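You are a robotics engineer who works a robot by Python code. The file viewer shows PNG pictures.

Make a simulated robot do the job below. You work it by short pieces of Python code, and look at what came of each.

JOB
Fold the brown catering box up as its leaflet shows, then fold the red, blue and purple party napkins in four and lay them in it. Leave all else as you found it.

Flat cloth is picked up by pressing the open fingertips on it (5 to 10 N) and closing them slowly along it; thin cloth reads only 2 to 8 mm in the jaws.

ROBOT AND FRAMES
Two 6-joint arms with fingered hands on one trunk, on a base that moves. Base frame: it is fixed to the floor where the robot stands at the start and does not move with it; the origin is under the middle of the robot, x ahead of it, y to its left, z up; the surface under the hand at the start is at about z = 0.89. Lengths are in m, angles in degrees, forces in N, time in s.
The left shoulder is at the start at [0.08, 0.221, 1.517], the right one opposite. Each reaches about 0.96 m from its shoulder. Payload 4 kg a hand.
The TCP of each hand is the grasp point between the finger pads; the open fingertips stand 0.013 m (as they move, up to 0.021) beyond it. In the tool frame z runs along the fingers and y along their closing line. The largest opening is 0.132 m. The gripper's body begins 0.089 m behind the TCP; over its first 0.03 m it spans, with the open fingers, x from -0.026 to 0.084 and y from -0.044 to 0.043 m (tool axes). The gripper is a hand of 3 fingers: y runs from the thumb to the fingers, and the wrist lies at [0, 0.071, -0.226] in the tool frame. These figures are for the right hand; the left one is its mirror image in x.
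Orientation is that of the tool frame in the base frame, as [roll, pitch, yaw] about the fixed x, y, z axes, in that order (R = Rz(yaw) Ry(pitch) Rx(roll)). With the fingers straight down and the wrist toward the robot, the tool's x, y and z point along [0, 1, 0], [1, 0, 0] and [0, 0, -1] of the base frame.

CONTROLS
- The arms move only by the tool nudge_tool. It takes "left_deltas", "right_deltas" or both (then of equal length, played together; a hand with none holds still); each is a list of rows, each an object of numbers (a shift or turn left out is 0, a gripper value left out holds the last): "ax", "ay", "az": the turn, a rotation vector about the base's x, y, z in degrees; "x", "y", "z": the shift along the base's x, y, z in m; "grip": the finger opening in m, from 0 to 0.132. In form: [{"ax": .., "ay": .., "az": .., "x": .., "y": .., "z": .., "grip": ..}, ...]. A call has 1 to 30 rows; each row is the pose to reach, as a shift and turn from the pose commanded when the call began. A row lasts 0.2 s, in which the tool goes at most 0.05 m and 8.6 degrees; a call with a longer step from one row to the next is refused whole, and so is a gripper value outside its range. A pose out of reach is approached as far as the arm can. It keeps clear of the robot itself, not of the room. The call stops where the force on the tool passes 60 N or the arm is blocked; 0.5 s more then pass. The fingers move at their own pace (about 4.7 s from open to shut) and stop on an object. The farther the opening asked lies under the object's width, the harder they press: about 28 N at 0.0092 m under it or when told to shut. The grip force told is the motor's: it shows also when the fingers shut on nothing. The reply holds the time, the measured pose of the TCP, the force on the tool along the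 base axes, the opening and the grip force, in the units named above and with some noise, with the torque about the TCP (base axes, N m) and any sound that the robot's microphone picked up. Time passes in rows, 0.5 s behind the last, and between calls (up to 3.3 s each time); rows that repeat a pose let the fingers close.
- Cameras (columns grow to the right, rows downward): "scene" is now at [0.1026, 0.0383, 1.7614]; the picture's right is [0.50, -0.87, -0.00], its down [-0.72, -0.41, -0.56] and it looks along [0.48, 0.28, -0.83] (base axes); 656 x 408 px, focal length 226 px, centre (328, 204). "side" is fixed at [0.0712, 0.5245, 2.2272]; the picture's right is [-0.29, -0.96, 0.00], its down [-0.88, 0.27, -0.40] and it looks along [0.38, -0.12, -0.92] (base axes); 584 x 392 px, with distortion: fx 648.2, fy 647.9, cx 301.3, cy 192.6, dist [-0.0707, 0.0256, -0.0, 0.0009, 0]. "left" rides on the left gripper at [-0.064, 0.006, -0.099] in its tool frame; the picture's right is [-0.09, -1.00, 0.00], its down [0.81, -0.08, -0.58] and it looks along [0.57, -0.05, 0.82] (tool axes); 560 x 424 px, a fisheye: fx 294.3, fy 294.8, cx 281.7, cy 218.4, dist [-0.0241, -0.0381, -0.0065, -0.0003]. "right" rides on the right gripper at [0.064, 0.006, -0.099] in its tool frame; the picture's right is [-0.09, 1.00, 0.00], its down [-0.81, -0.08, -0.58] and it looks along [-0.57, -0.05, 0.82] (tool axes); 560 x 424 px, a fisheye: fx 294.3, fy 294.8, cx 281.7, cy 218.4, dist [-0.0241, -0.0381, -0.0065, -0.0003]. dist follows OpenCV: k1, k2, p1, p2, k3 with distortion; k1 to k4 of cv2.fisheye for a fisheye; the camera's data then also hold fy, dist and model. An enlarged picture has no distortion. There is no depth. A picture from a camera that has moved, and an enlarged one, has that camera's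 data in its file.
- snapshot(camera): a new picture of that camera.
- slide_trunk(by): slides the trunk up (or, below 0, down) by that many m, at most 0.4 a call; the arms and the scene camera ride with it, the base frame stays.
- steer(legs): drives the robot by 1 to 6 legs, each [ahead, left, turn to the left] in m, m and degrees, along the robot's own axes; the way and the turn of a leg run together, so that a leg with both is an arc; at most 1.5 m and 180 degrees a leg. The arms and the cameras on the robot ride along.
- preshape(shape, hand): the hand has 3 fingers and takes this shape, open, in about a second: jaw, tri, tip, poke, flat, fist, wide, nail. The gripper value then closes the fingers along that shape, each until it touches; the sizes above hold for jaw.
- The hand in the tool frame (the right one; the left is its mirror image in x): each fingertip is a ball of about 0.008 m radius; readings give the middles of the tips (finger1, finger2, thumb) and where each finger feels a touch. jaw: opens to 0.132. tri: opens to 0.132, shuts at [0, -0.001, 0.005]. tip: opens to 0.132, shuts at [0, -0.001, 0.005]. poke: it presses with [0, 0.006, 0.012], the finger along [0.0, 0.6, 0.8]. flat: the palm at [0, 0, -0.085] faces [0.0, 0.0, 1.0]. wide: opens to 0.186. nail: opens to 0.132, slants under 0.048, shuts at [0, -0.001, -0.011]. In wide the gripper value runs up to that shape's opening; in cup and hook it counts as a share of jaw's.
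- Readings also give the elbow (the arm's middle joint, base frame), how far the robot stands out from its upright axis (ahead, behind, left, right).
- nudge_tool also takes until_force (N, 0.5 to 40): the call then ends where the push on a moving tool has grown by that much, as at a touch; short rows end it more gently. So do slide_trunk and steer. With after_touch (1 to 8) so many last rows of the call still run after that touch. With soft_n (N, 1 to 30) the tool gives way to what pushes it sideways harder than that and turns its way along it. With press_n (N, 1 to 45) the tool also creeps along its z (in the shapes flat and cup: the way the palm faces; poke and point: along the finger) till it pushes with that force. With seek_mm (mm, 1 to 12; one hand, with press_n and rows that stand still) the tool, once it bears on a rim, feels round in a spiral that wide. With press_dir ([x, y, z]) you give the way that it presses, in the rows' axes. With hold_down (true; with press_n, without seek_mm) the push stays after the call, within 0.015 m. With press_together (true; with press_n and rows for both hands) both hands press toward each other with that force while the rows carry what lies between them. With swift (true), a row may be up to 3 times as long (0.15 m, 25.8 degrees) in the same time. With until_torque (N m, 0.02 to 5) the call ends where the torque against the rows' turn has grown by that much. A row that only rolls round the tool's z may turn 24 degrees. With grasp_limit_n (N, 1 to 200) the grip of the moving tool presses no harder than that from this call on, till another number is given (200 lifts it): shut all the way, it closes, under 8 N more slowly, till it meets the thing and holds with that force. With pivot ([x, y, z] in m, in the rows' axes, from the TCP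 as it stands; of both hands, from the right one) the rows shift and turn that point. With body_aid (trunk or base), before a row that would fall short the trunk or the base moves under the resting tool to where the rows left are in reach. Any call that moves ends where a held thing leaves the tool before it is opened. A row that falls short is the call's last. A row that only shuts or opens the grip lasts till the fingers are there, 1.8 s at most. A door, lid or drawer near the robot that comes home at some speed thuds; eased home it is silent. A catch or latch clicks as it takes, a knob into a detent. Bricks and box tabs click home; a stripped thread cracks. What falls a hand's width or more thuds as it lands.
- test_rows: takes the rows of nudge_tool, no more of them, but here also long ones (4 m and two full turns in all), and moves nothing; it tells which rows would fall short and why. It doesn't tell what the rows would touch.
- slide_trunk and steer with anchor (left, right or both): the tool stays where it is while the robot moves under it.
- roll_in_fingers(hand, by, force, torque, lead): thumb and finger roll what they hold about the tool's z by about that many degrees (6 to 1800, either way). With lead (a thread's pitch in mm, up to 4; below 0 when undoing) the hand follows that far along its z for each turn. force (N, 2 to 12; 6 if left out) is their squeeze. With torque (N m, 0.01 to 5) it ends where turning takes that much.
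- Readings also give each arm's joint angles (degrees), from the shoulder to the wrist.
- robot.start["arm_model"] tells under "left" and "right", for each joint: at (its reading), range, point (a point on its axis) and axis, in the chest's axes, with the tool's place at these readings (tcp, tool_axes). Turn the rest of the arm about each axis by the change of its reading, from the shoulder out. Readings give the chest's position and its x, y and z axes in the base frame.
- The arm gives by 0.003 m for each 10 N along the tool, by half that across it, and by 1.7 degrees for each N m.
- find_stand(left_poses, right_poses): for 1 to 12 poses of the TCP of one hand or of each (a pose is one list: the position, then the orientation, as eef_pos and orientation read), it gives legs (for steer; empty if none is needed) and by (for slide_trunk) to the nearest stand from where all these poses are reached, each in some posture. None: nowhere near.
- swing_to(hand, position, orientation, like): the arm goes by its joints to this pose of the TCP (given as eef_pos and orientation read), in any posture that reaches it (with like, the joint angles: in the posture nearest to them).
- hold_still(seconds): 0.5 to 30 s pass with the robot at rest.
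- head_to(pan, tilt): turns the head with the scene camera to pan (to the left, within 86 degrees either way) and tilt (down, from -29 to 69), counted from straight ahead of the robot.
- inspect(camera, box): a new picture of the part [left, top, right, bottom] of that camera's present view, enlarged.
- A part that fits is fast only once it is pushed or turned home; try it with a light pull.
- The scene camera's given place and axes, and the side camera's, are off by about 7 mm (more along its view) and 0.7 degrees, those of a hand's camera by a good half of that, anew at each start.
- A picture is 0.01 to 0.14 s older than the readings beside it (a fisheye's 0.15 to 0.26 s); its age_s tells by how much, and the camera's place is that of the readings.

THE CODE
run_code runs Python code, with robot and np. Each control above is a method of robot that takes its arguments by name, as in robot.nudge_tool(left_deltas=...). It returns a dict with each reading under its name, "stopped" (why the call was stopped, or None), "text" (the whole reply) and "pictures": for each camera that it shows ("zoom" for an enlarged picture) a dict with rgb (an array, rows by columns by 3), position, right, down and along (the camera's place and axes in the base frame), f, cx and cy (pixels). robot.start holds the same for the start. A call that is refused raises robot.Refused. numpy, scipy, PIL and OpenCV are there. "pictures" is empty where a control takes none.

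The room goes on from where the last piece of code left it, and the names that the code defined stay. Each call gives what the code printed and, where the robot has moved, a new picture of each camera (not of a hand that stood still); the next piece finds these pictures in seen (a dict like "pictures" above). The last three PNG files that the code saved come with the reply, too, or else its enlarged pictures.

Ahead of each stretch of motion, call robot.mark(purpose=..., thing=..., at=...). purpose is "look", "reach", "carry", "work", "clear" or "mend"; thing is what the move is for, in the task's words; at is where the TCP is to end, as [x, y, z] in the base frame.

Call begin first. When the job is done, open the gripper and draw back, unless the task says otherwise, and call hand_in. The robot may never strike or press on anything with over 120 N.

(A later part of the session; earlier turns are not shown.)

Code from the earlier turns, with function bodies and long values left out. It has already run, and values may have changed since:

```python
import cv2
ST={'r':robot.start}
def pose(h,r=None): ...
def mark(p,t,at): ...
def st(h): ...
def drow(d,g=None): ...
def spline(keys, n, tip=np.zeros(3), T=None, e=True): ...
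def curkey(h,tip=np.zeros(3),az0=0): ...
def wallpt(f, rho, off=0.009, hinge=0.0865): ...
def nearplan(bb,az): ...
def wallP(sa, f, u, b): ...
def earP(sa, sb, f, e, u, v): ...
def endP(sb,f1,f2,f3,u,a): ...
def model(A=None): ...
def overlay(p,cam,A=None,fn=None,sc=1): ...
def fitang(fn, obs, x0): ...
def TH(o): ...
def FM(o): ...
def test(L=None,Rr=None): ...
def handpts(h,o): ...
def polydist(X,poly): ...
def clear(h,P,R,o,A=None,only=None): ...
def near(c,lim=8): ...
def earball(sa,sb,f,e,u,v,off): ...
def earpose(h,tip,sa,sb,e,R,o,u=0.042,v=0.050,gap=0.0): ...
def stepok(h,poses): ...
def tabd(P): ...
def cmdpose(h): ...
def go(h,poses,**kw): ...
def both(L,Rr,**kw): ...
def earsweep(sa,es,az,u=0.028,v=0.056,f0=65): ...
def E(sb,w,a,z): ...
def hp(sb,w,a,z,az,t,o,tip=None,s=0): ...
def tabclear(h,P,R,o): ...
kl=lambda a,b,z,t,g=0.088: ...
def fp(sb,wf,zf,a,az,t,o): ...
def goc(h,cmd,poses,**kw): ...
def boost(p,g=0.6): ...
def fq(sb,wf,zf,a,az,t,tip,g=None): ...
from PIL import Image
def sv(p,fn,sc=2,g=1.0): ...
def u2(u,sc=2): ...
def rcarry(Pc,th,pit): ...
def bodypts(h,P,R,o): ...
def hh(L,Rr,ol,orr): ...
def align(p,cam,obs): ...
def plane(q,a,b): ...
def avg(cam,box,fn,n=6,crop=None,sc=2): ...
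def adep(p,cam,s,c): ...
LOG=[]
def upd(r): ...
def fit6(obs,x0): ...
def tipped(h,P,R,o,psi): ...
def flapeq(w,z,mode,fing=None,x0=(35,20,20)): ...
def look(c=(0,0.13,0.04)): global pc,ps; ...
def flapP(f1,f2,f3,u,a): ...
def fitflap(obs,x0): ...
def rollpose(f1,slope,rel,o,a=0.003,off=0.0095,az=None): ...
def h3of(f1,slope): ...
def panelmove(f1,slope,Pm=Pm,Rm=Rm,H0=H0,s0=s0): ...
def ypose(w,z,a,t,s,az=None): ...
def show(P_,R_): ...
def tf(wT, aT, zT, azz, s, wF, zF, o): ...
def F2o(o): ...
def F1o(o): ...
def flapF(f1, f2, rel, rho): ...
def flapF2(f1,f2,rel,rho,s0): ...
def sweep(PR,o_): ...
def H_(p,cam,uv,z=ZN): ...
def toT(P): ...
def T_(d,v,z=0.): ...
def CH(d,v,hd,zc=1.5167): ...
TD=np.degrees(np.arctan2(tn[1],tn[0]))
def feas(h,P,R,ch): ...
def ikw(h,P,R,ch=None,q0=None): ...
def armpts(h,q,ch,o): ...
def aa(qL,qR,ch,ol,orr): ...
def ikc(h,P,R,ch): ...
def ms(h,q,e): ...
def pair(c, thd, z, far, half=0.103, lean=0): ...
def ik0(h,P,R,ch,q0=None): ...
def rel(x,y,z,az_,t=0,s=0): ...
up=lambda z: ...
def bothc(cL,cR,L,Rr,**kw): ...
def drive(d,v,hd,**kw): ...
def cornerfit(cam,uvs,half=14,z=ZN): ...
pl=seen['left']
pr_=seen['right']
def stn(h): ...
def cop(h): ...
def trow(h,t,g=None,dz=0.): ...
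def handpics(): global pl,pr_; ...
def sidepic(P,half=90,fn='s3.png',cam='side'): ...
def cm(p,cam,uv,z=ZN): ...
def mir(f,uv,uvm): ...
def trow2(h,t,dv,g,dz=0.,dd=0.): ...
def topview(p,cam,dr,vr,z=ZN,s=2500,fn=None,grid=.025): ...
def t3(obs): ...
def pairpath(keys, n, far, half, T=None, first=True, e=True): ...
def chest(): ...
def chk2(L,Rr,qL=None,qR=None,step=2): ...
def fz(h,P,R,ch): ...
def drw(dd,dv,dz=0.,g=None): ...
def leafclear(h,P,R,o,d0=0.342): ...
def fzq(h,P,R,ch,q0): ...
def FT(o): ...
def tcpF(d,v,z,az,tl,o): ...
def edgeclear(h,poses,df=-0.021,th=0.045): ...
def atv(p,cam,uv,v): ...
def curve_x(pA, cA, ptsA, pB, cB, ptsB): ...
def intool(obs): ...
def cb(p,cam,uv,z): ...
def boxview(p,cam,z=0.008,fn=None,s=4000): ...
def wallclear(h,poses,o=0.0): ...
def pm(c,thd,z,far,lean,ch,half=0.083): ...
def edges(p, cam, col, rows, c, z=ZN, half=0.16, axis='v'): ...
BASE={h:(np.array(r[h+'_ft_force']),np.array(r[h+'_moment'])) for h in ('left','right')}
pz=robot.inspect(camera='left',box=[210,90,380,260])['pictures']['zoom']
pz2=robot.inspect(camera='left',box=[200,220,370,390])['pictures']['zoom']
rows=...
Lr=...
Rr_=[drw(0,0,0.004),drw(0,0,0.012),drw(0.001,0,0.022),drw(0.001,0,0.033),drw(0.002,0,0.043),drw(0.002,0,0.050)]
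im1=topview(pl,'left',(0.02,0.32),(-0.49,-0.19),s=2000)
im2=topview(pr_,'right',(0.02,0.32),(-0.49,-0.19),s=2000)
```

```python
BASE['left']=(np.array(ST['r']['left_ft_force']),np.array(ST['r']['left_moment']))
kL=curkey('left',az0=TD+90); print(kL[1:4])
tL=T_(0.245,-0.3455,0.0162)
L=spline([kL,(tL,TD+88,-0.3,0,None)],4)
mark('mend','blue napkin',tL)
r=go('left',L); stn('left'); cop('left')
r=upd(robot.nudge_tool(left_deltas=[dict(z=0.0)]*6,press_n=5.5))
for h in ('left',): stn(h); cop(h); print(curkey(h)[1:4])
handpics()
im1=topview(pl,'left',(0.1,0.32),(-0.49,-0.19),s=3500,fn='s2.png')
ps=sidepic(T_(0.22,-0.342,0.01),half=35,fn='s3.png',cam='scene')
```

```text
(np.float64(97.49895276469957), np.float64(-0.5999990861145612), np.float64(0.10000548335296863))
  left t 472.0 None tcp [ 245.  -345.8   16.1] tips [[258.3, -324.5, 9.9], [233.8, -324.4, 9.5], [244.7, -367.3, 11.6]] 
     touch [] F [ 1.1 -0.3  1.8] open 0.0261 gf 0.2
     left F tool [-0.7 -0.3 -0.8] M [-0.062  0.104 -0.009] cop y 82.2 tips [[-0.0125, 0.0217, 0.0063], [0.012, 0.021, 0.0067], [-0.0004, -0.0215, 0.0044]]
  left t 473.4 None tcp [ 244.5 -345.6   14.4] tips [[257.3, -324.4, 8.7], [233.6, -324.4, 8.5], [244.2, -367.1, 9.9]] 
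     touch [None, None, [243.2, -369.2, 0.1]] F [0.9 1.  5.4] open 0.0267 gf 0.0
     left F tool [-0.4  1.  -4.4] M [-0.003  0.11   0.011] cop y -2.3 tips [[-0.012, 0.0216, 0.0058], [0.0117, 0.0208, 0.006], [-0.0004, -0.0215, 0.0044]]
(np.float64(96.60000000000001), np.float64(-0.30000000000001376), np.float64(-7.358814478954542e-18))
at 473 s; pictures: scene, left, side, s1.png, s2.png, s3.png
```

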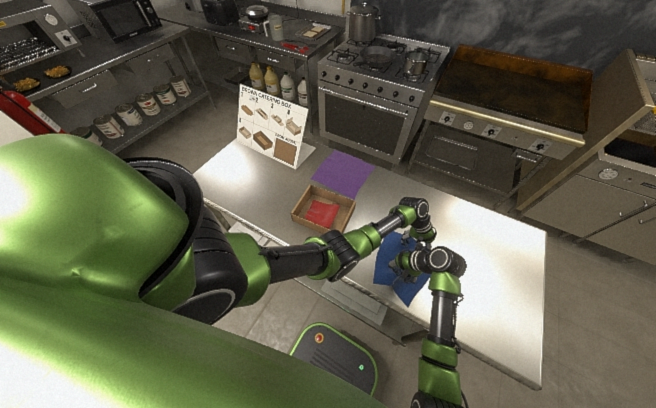

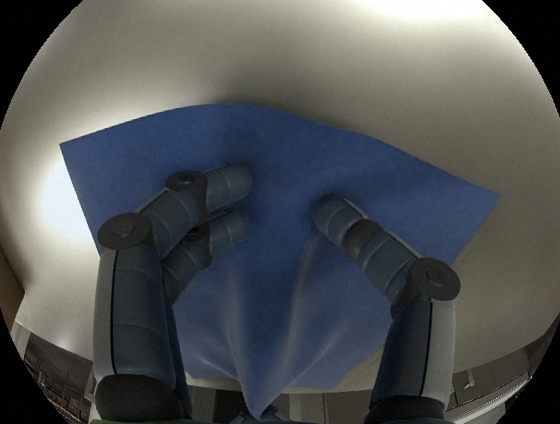

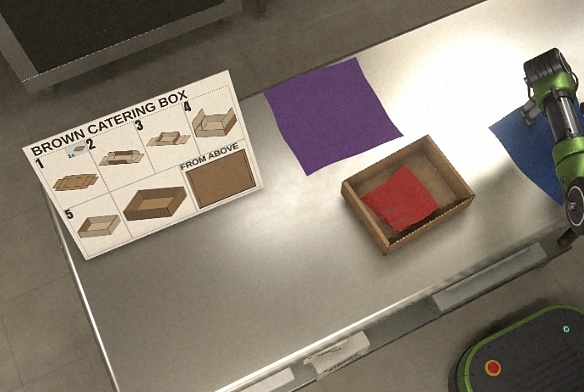

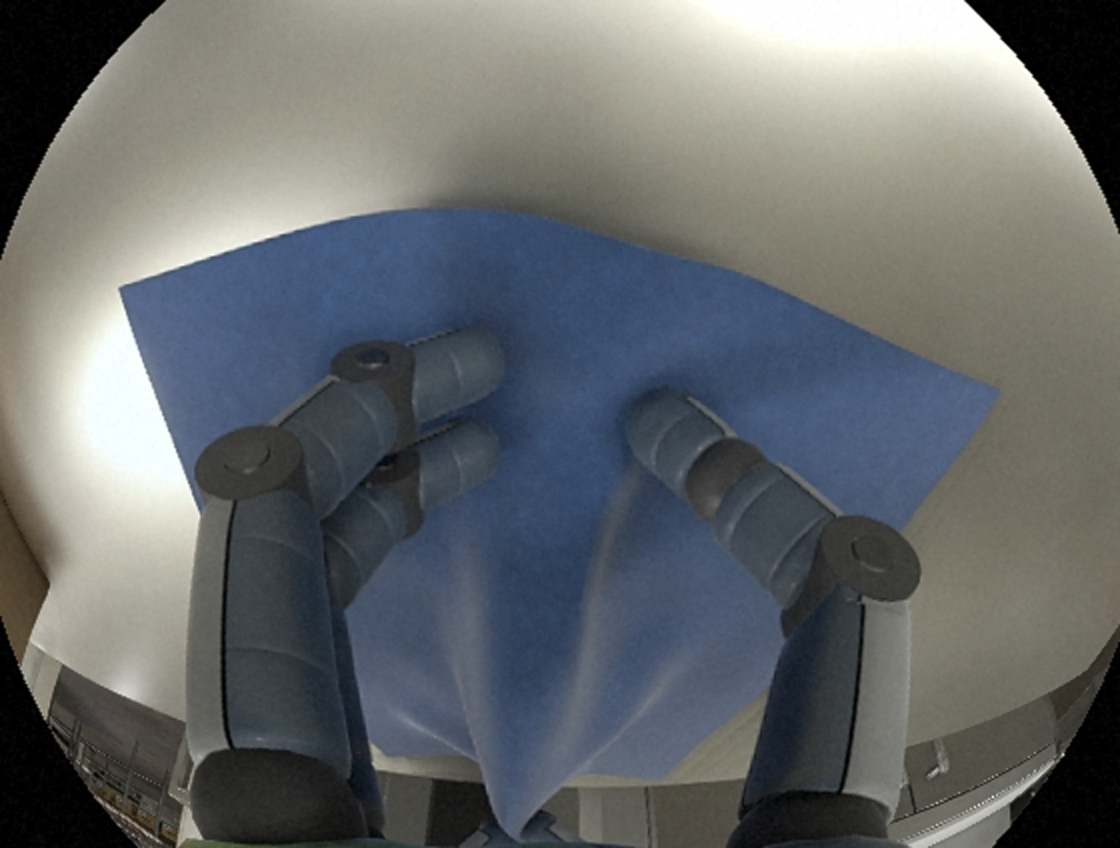

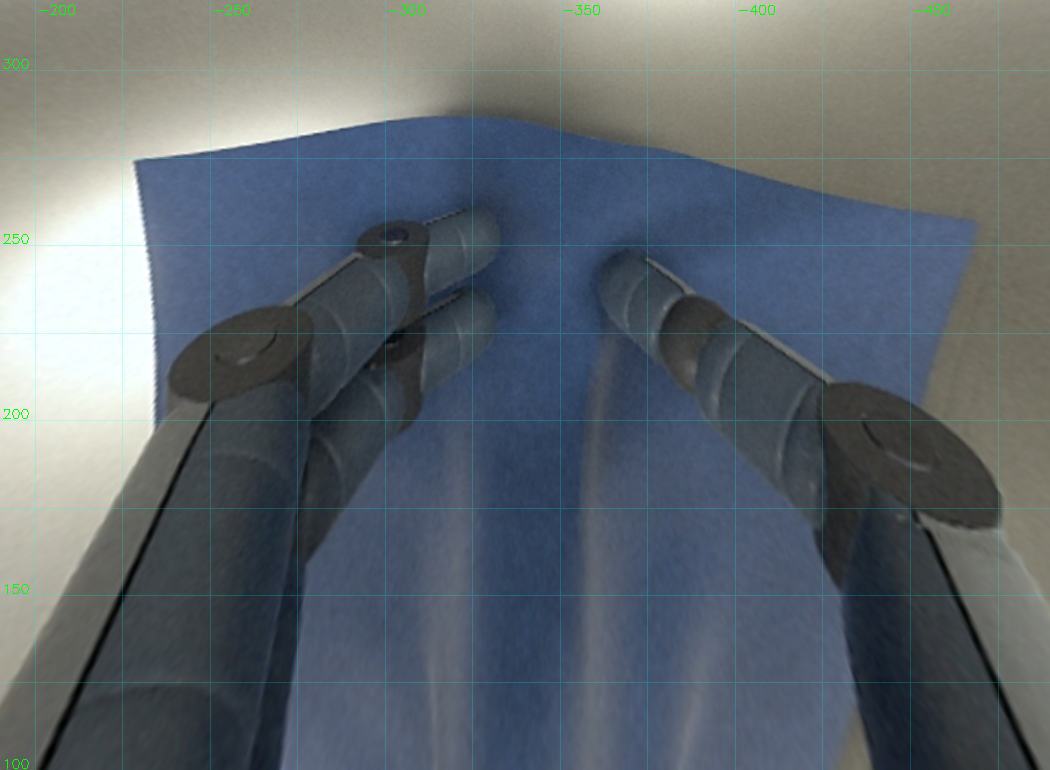

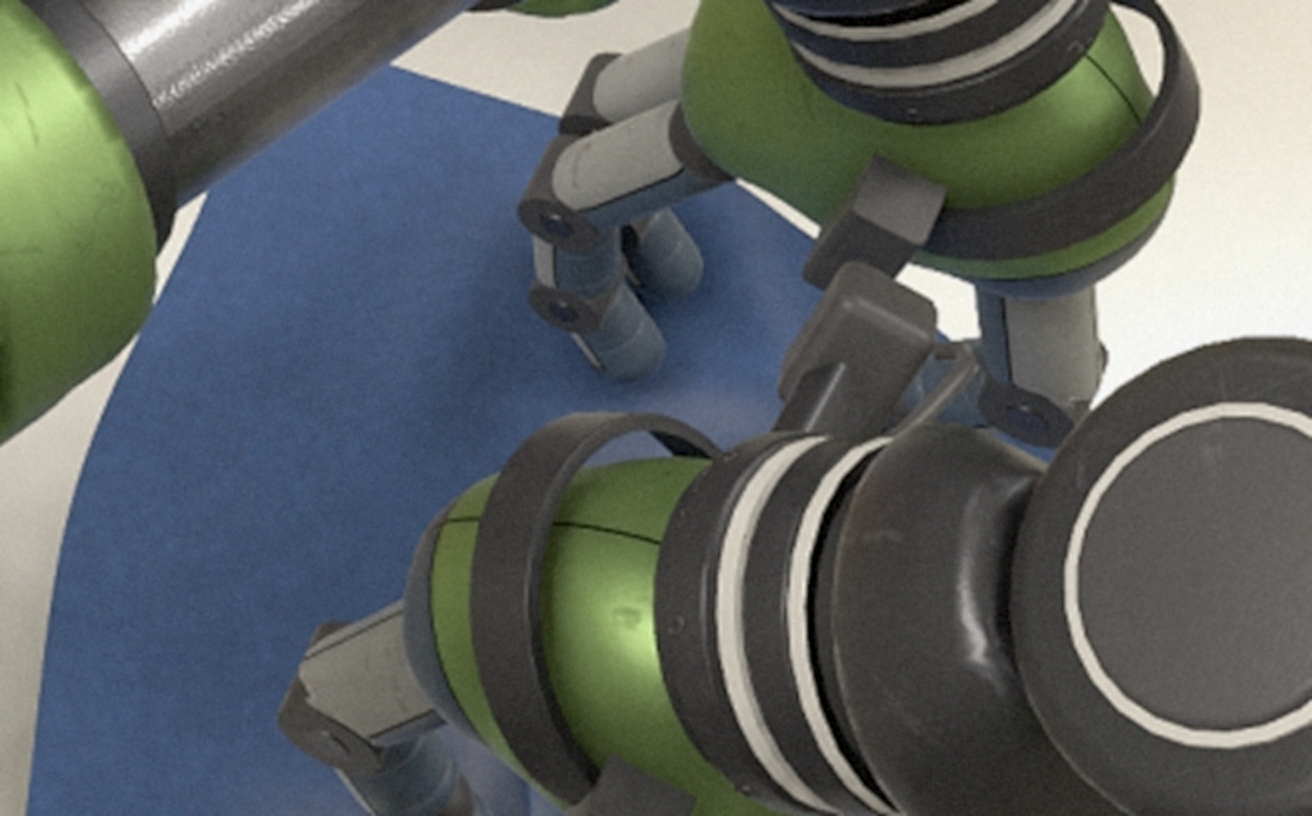

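```python
handpics()
sidepic(T_(0.165,-0.34,0.01),half=90,fn='s3.png',cam='scene')
```

```text
at 473 s; pictures: s1.png, s2.png, s3.png
```

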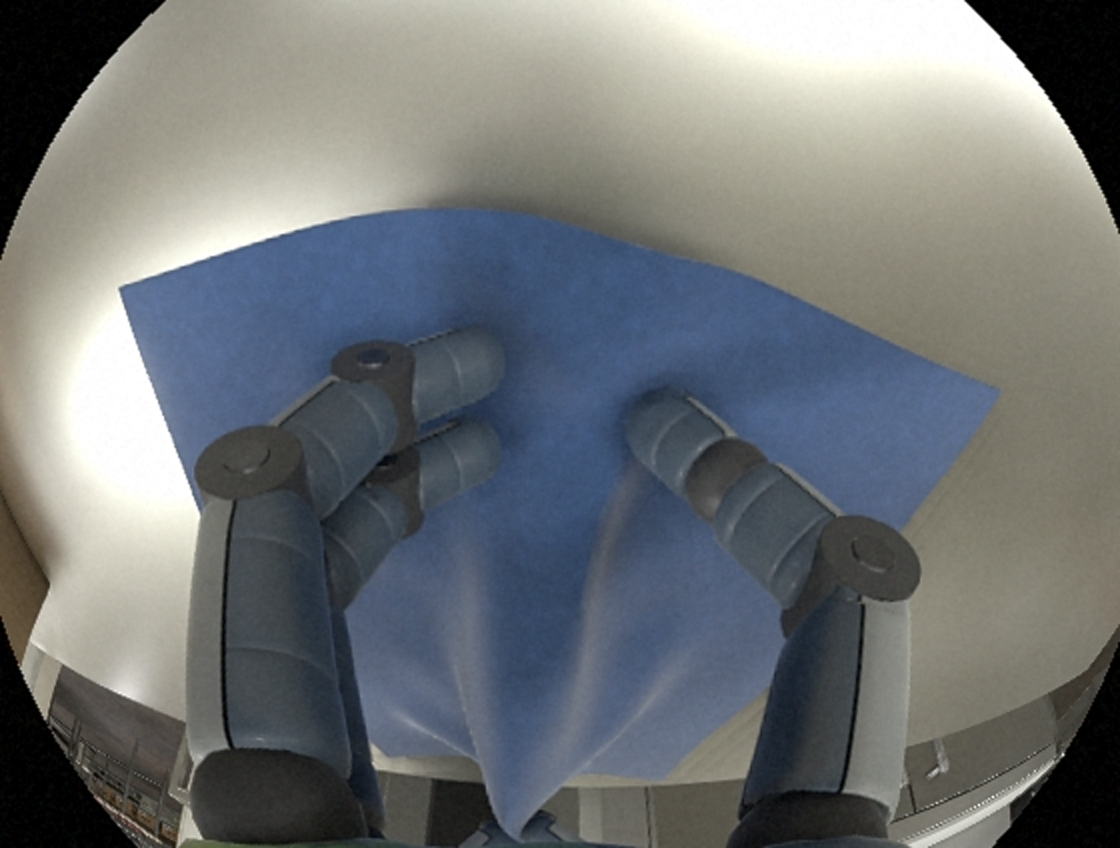

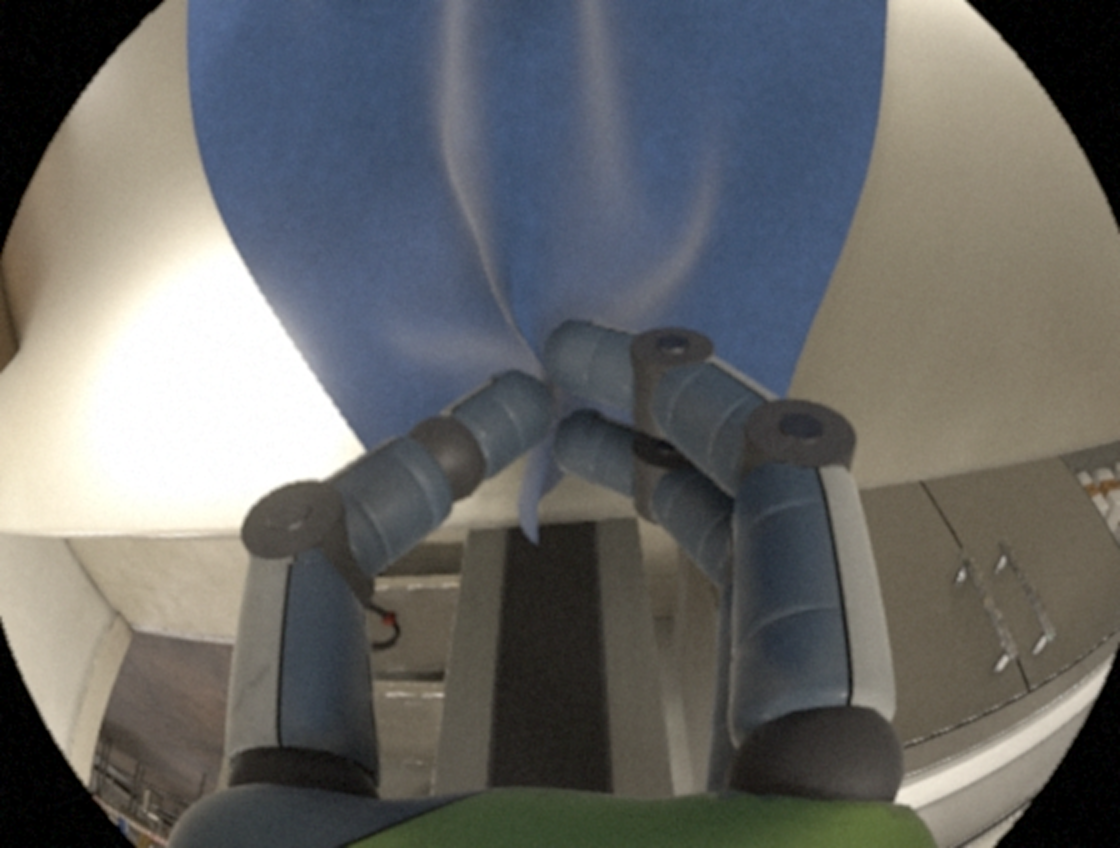

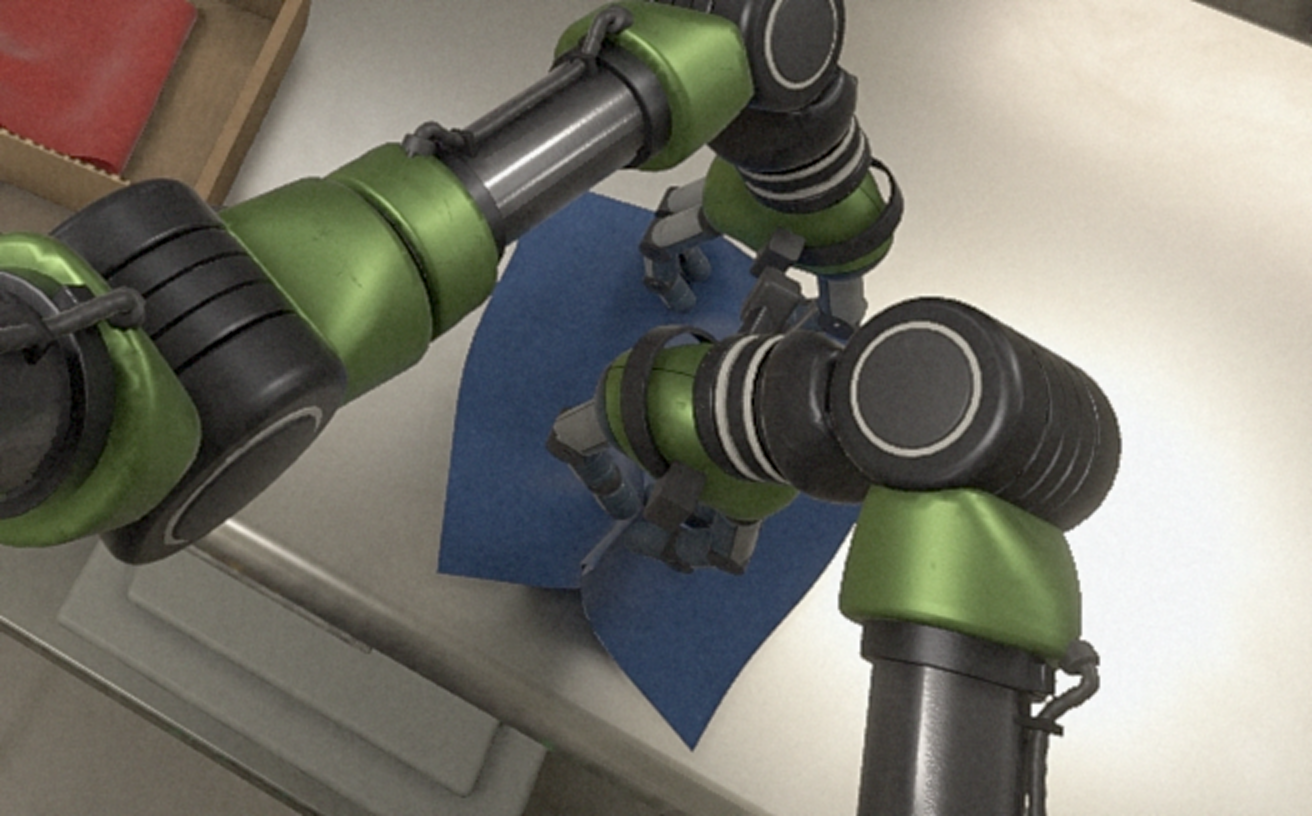

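```python
print(pairpath.__code__.co_filename, T_.__code__.co_filename)
for l in LOG[-14:]:
    print(l['clock'],l['stopped'],(1000*toT(np.array(l['left_eef_pos']))).round(1),l['left_opening'],l['left_ft_force'],(1000*toT(np.array(l['right_eef_pos']))).round(1),l['right_opening'],l['right_ft_force'])
```

```text
code233 code194
444.8 None [207.3 -33.3 115.7] 0.0 [0.6, -0.2, 1.5] [ 180.6 -185.3  215.8] 0.0307 [0.5, -0.4, -0.3]
448.9 None [190.2  86.3  32.9] 0.0 [1.0, -0.9, 2.4] [ 180.6 -184.9  216. ] 0.0307 [0.2, -0.4, -0.4]
450.3 None [190.1  89.5  30. ] 0.022 [0.8, -1.0, 1.6] [ 180.6 -185.   215.9] 0.0307 [0.2, -0.4, -0.3]
452.3 None [189.1 105.   82.2] 0.0238 [0.4, -0.4, 1.0] [ 180.6 -184.9  215.9] 0.0307 [0.1, -0.4, -0.8]
454.8 None [248.1  12.5 130.2] 0.0333 [0.9, 0.2, 0.9] [ 82.2  12.5 130.3] 0.0342 [0.3, -0.4, -0.1]
457.5 None [ 250.1 -344.8  130. ] 0.0333 [1.0, -0.1, 0.7] [  83.9 -345.   130.6] 0.0342 [0.0, -0.5, -0.5]
458.8 None [ 250.1 -346.9   64.3] 0.0333 [1.1, -0.4, 1.4] [  83.5 -347.    65.8] 0.0342 [0.7, -0.3, 0.3]
460.4 None [ 253.2 -340.7   16.7] 0.0333 [0.3, -0.6, 1.5] [  87.4 -337.9   15.8] 0.0342 [0.5, -0.4, 0.2]
462.4 None [ 253.6 -340.6   14.4] 0.0336 [-0.5, -0.3, 7.4] [  88.3 -337.7   14.8] 0.0328 [-0.1, -1.4, 8.3]
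466.3 None [ 253.2 -341.1   11.9] 0.0084 [0.3, -1.1, 5.7] [  88.1 -337.8   12.3] 0.0084 [0.8, -0.4, 6.7]
468.9 None [ 253.3 -340.7   14.3] 0.0429 [1.0, -0.5, 1.6] [  88.  -337.6   12.3] 0.0084 [0.7, -0.7, 7.1]
470.8 None [ 249.4 -344.6   34.4] 0.0258 [0.4, 0.1, 1.0] [  89.2 -338.    59.7] 0.0081 [0.8, -0.4, -0.5]
472.0 None [ 245.  -345.8   16.1] 0.0261 [1.1, -0.1, 1.8] [  89.3 -338.    59.6] 0.0081 [1.0, -0.6, -0.6]
473.4 None [ 244.5 -345.6   14.4] 0.0267 [0.7, 1.1, 5.4] [  89.2 -337.8   59.7] 0.0081 [0.8, -0.2, -0.7]
at 473 s; pictures: none, as the robot has not moved
```

```python
import linecache,re
ks=sorted([int(k[4:]) for k in linecache.cache if re.fullmatch(r'code\d+',k)])
mark('work','blue napkin',pose('left')[0]-up(0.002))
G=(0.023,0.019,0.015,0.011,0.007,0.003,0.0)
r=upd(robot.nudge_tool(left_deltas=[dict(z=0.0,grip=g) for g in G],press_n=5.5,grasp_limit_n=12))
for h in ('left','right'): stn(h)
cop('left')
handpics()
for e in edges(pl,'left','blue',[0.2,0.22,0.235,0.25,0.265],-0.345,half=0.135): print('L',[float(x) for x in e])
im1=topview(pl,'left',(0.1,0.32),(-0.49,-0.19),s=3500,fn='s2.png')
ps=sidepic(T_(0.22,-0.342,0.01),half=35,fn='s3.png',cam='scene')
```

```text
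left t 476.7 None tcp [ 245.1 -345.8   11.9] tips [[257.4, -338.7, 8.8], [232.7, -338.0, 8.4], [245.2, -353.0, 10.2]] 
     touch [] F [ 0.1 -0.2  5.6] open 0.0084 gf 12.0
  right t 476.7 None tcp [  89.3 -337.8   59.6] tips [[101.5, -345.7, 56.9], [76.9, -344.7, 56.6], [88.5, -330.3, 57.3]] 
     touch [] F [ 1.3 -0.5 -0.9] open 0.0081 gf 11.5
     left F tool [ 0.3 -0.2 -4.6] M [-0.091 -0.    -0.01 ] cop y 20.4 tips [[-0.012, 0.0075, 0.0031], [0.0127, 0.0074, 0.0035], [-0.0003, -0.0072, 0.0017]]
L [200.0, -378.2, -244.2, -311.2, 134.0]
L [220.0, -443.4, -245.6, -344.5, 197.8]
L [235.0, -449.8, -246.8, -348.3, 203.0]
L [250.0, -443.6, -248.2, -345.9, 195.4]
L [265.0, -392.2, -244.2, -318.2, 148.0]
at 477 s; pictures: scene, left, side, s1.png, s2.png, s3.png
```

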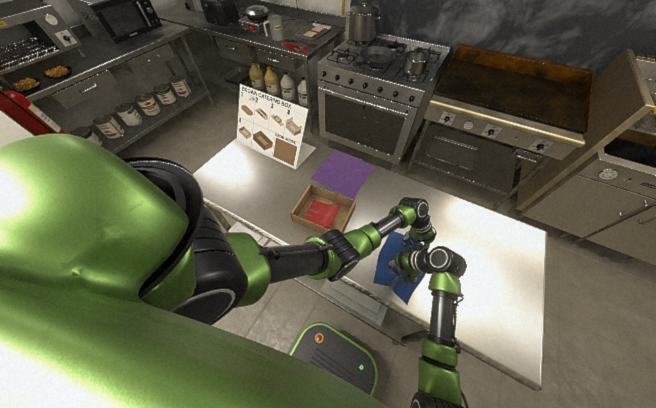

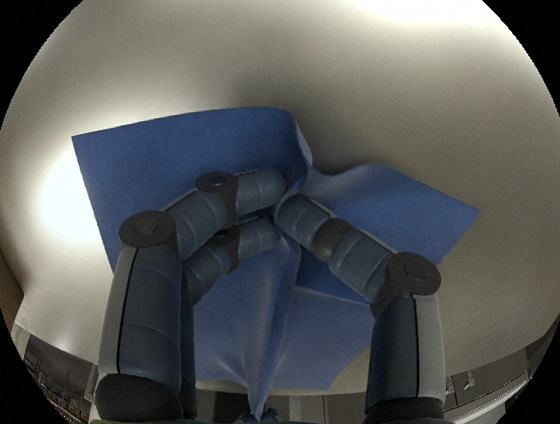

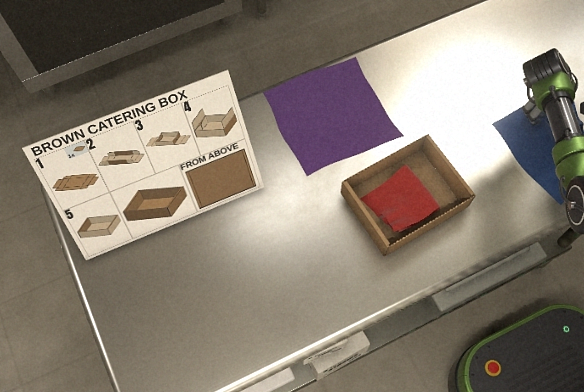

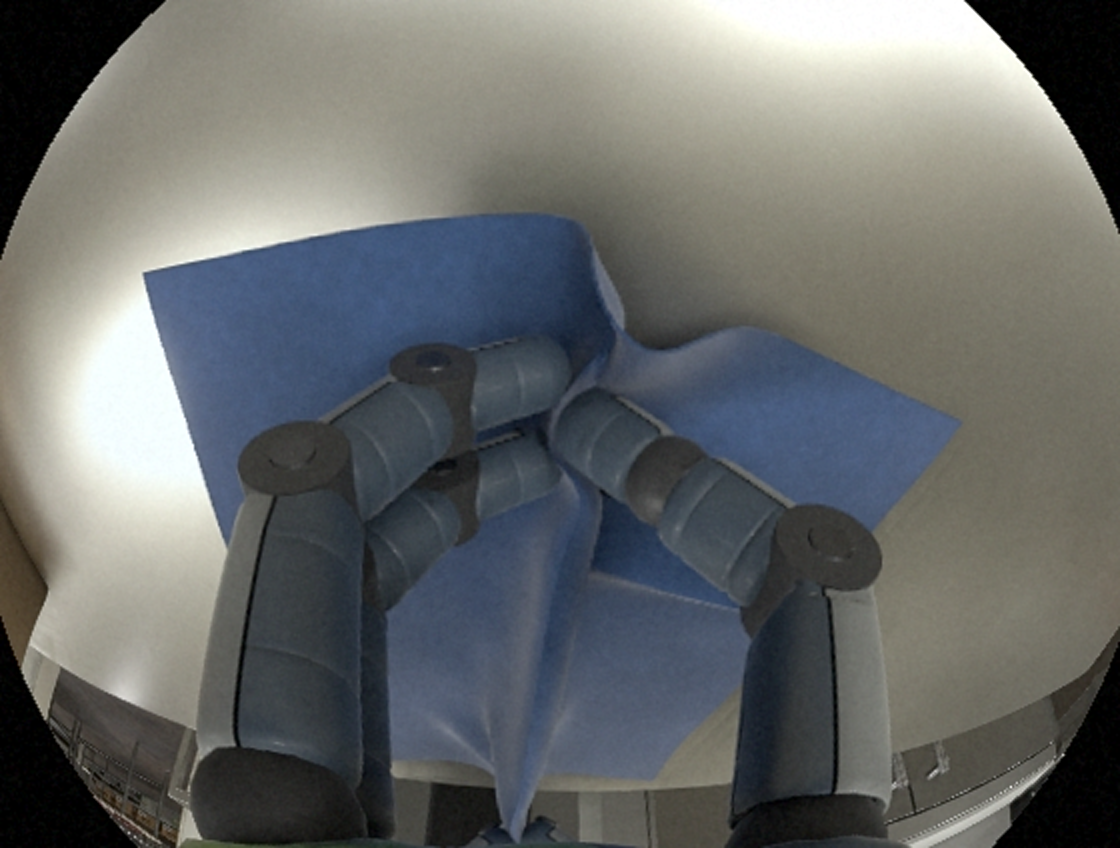

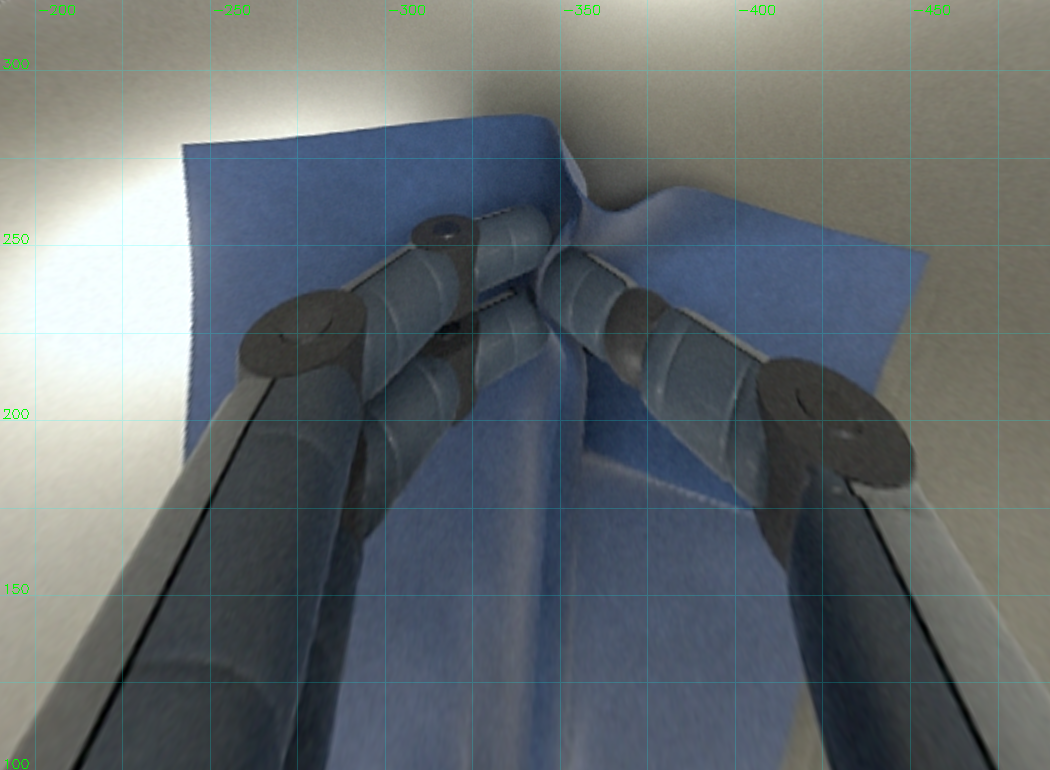

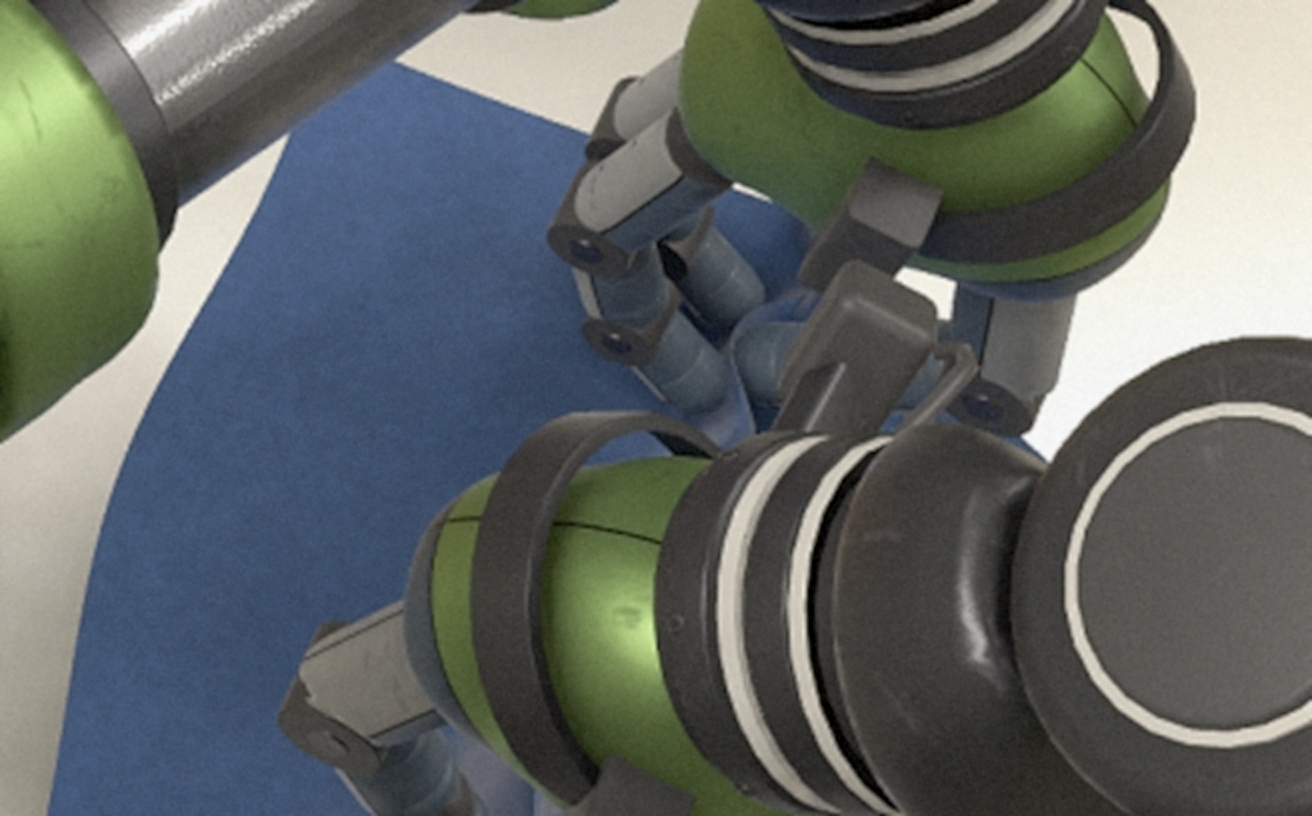

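```python
pz=robot.inspect(camera='left',box=[210,90,400,260])['pictures']['zoom']
Image.fromarray(cv2.resize(boost(pz,0.6),None,fx=2,fy=2,interpolation=cv2.INTER_CUBIC)).save('s1.png')
pz2=robot.inspect(camera='left',box=[210,210,400,380])['pictures']['zoom']
Image.fromarray(cv2.resize(boost(pz2,0.6),None,fx=2,fy=2,interpolation=cv2.INTER_CUBIC)).save('s2.png')
Image.fromarray(cv2.resize(boost(pr_,0.8),None,fx=2,fy=2,interpolation=cv2.INTER_CUBIC)).save('s3.png')
```

```text
at 477 s; pictures: s1.png, s2.png, s3.png
```

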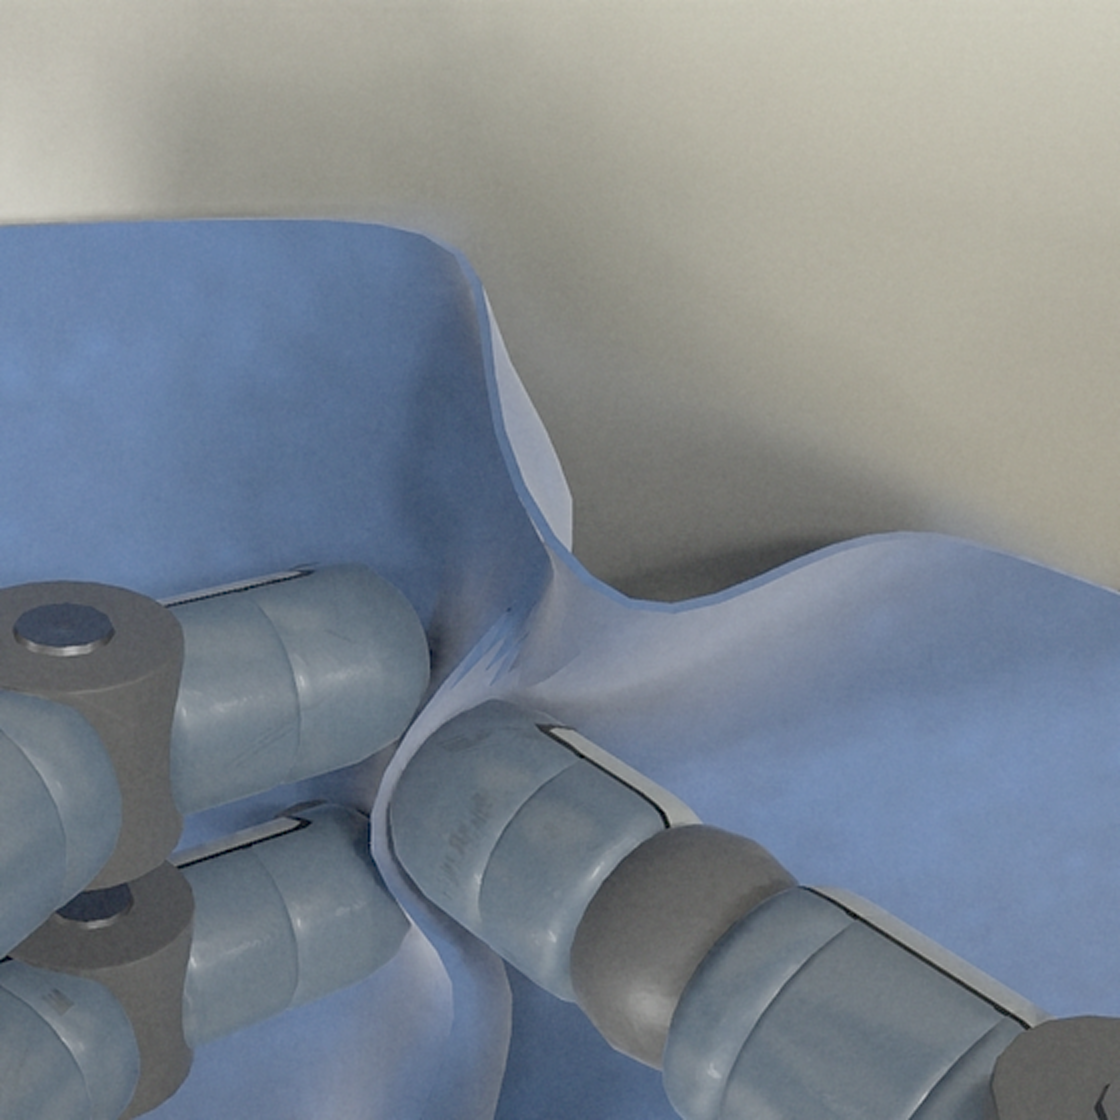

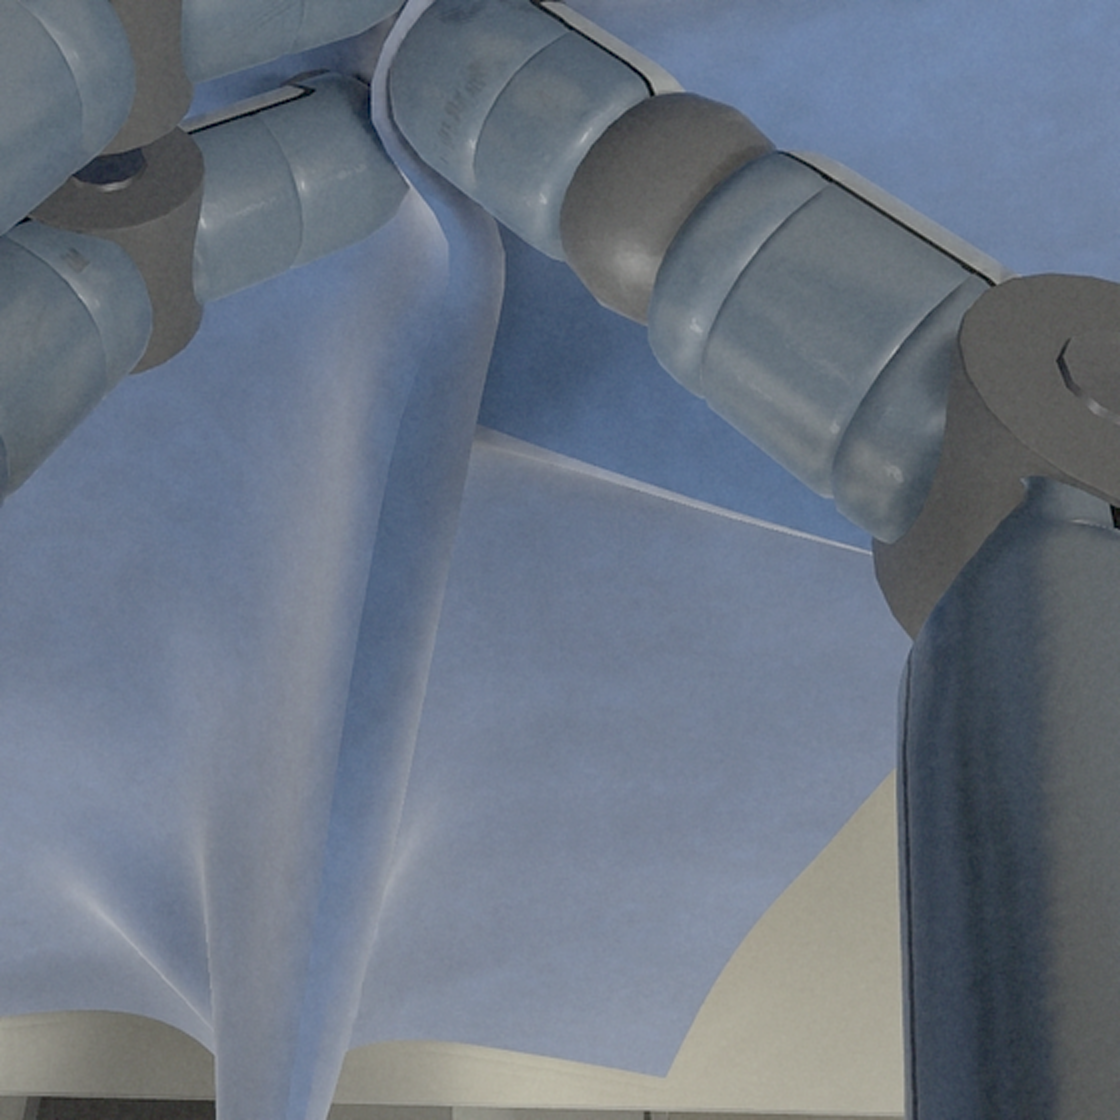

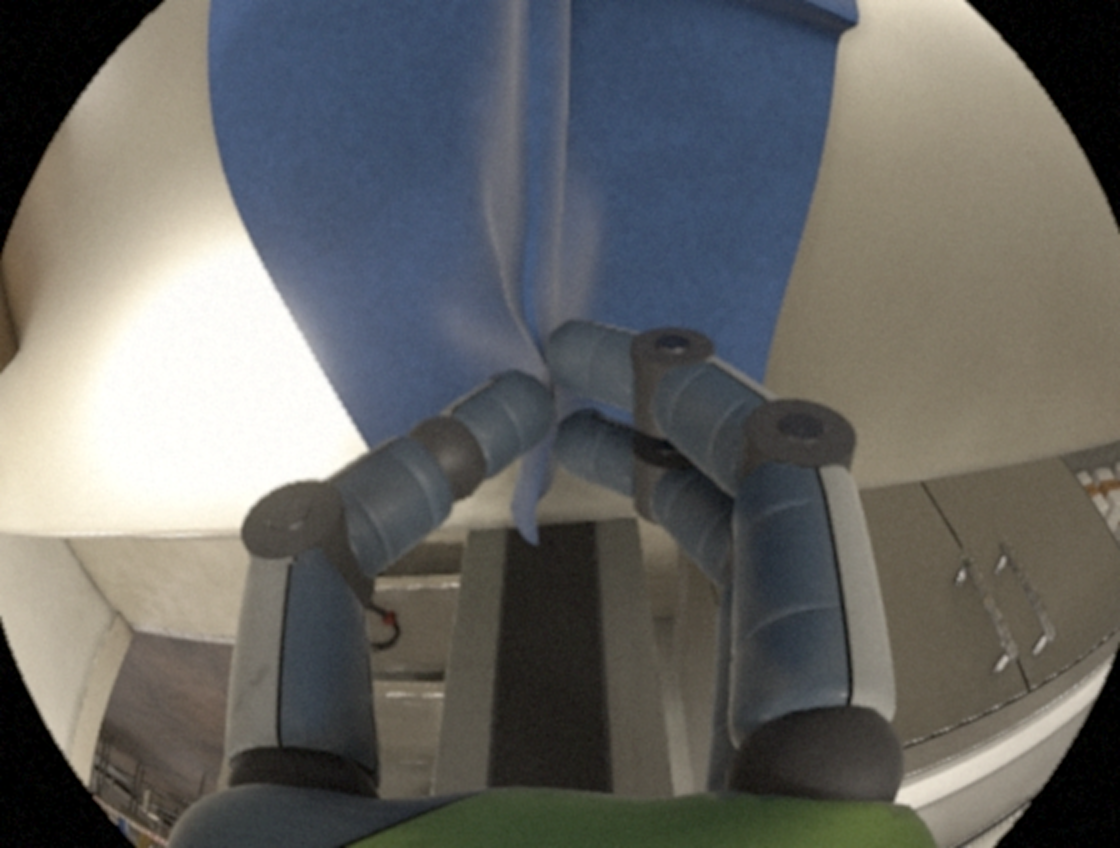

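```python
kL=curkey('left',az0=TD+90); kR=curkey('right',az0=TD-90)
L=spline([kL,(T_(0.248,-0.345,0.045),TD+88,0,0,None),(T_(0.246,-0.350,0.10),TD+89,0,0,None),(T_(0.232,-0.362,0.145),TD+90,0,0,None)],10,T=[0,3.5,7,10])
Rr=spline([kR,(T_(0.0855,-0.339,0.072),TD-91,0,0,None),(T_(0.082,-0.347,0.108),TD-91,0,0,None),(T_(0.067,-0.362,0.145),TD-90,0,0,None)],10,T=[0,3.5,7,10])
print([round(1000*np.linalg.norm(a[0]-b[0])) for a,b in zip(L,Rr)])
print(test(L,Rr),stepok('left',L),stepok('right',Rr)); chk2(L,Rr)
mark('work','blue napkin',L[-1][0])
r=both(L,Rr); stn('left'); stn('right')
handpics()
ps=sidepic(T_(0.15,-0.36,0.08),half=50,fn='s3.png',cam='scene')
```

```text
[164, 164, 165, 165, 164, 164, 164, 165, 165, 165]
left max step [0.022 0.473] 10
right max step [0.015 0.378] 10
True True True
left bad [] min margin 28.7 end [-25.  29.  75.  36. -86. 119.]
right bad [] min margin 11.4 end [ -11.   -2.  118.   40. -104.  115.]
[(27, 'ball', 'cam'), (32, 'ball', 'cam'), (37, 'ball', 'cam'), (42, 'ball', 'cam'), (44, 'ball', 'cam')]
  left t 479.4 None tcp [ 231.6 -361.6  143.7] tips [[243.4, -354.4, 141.0], [219.6, -355.3, 141.1], [231.6, -368.0, 142.6]] 
     touch [] F [-0.4  0.1  0.6] open 0.0064 gf 12.4
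  right t 479.4 None tcp [  68.1 -362.2  145. ] tips [[80.3, -370.0, 142.2], [55.7, -369.2, 142.1], [67.2, -354.7, 142.8]] 
     touch [] F [ 1.2  0.2 -0.4] open 0.0081 gf 11.5
at 481 s; pictures: scene, right, left, side, s1.png, s2.png, s3.png
```

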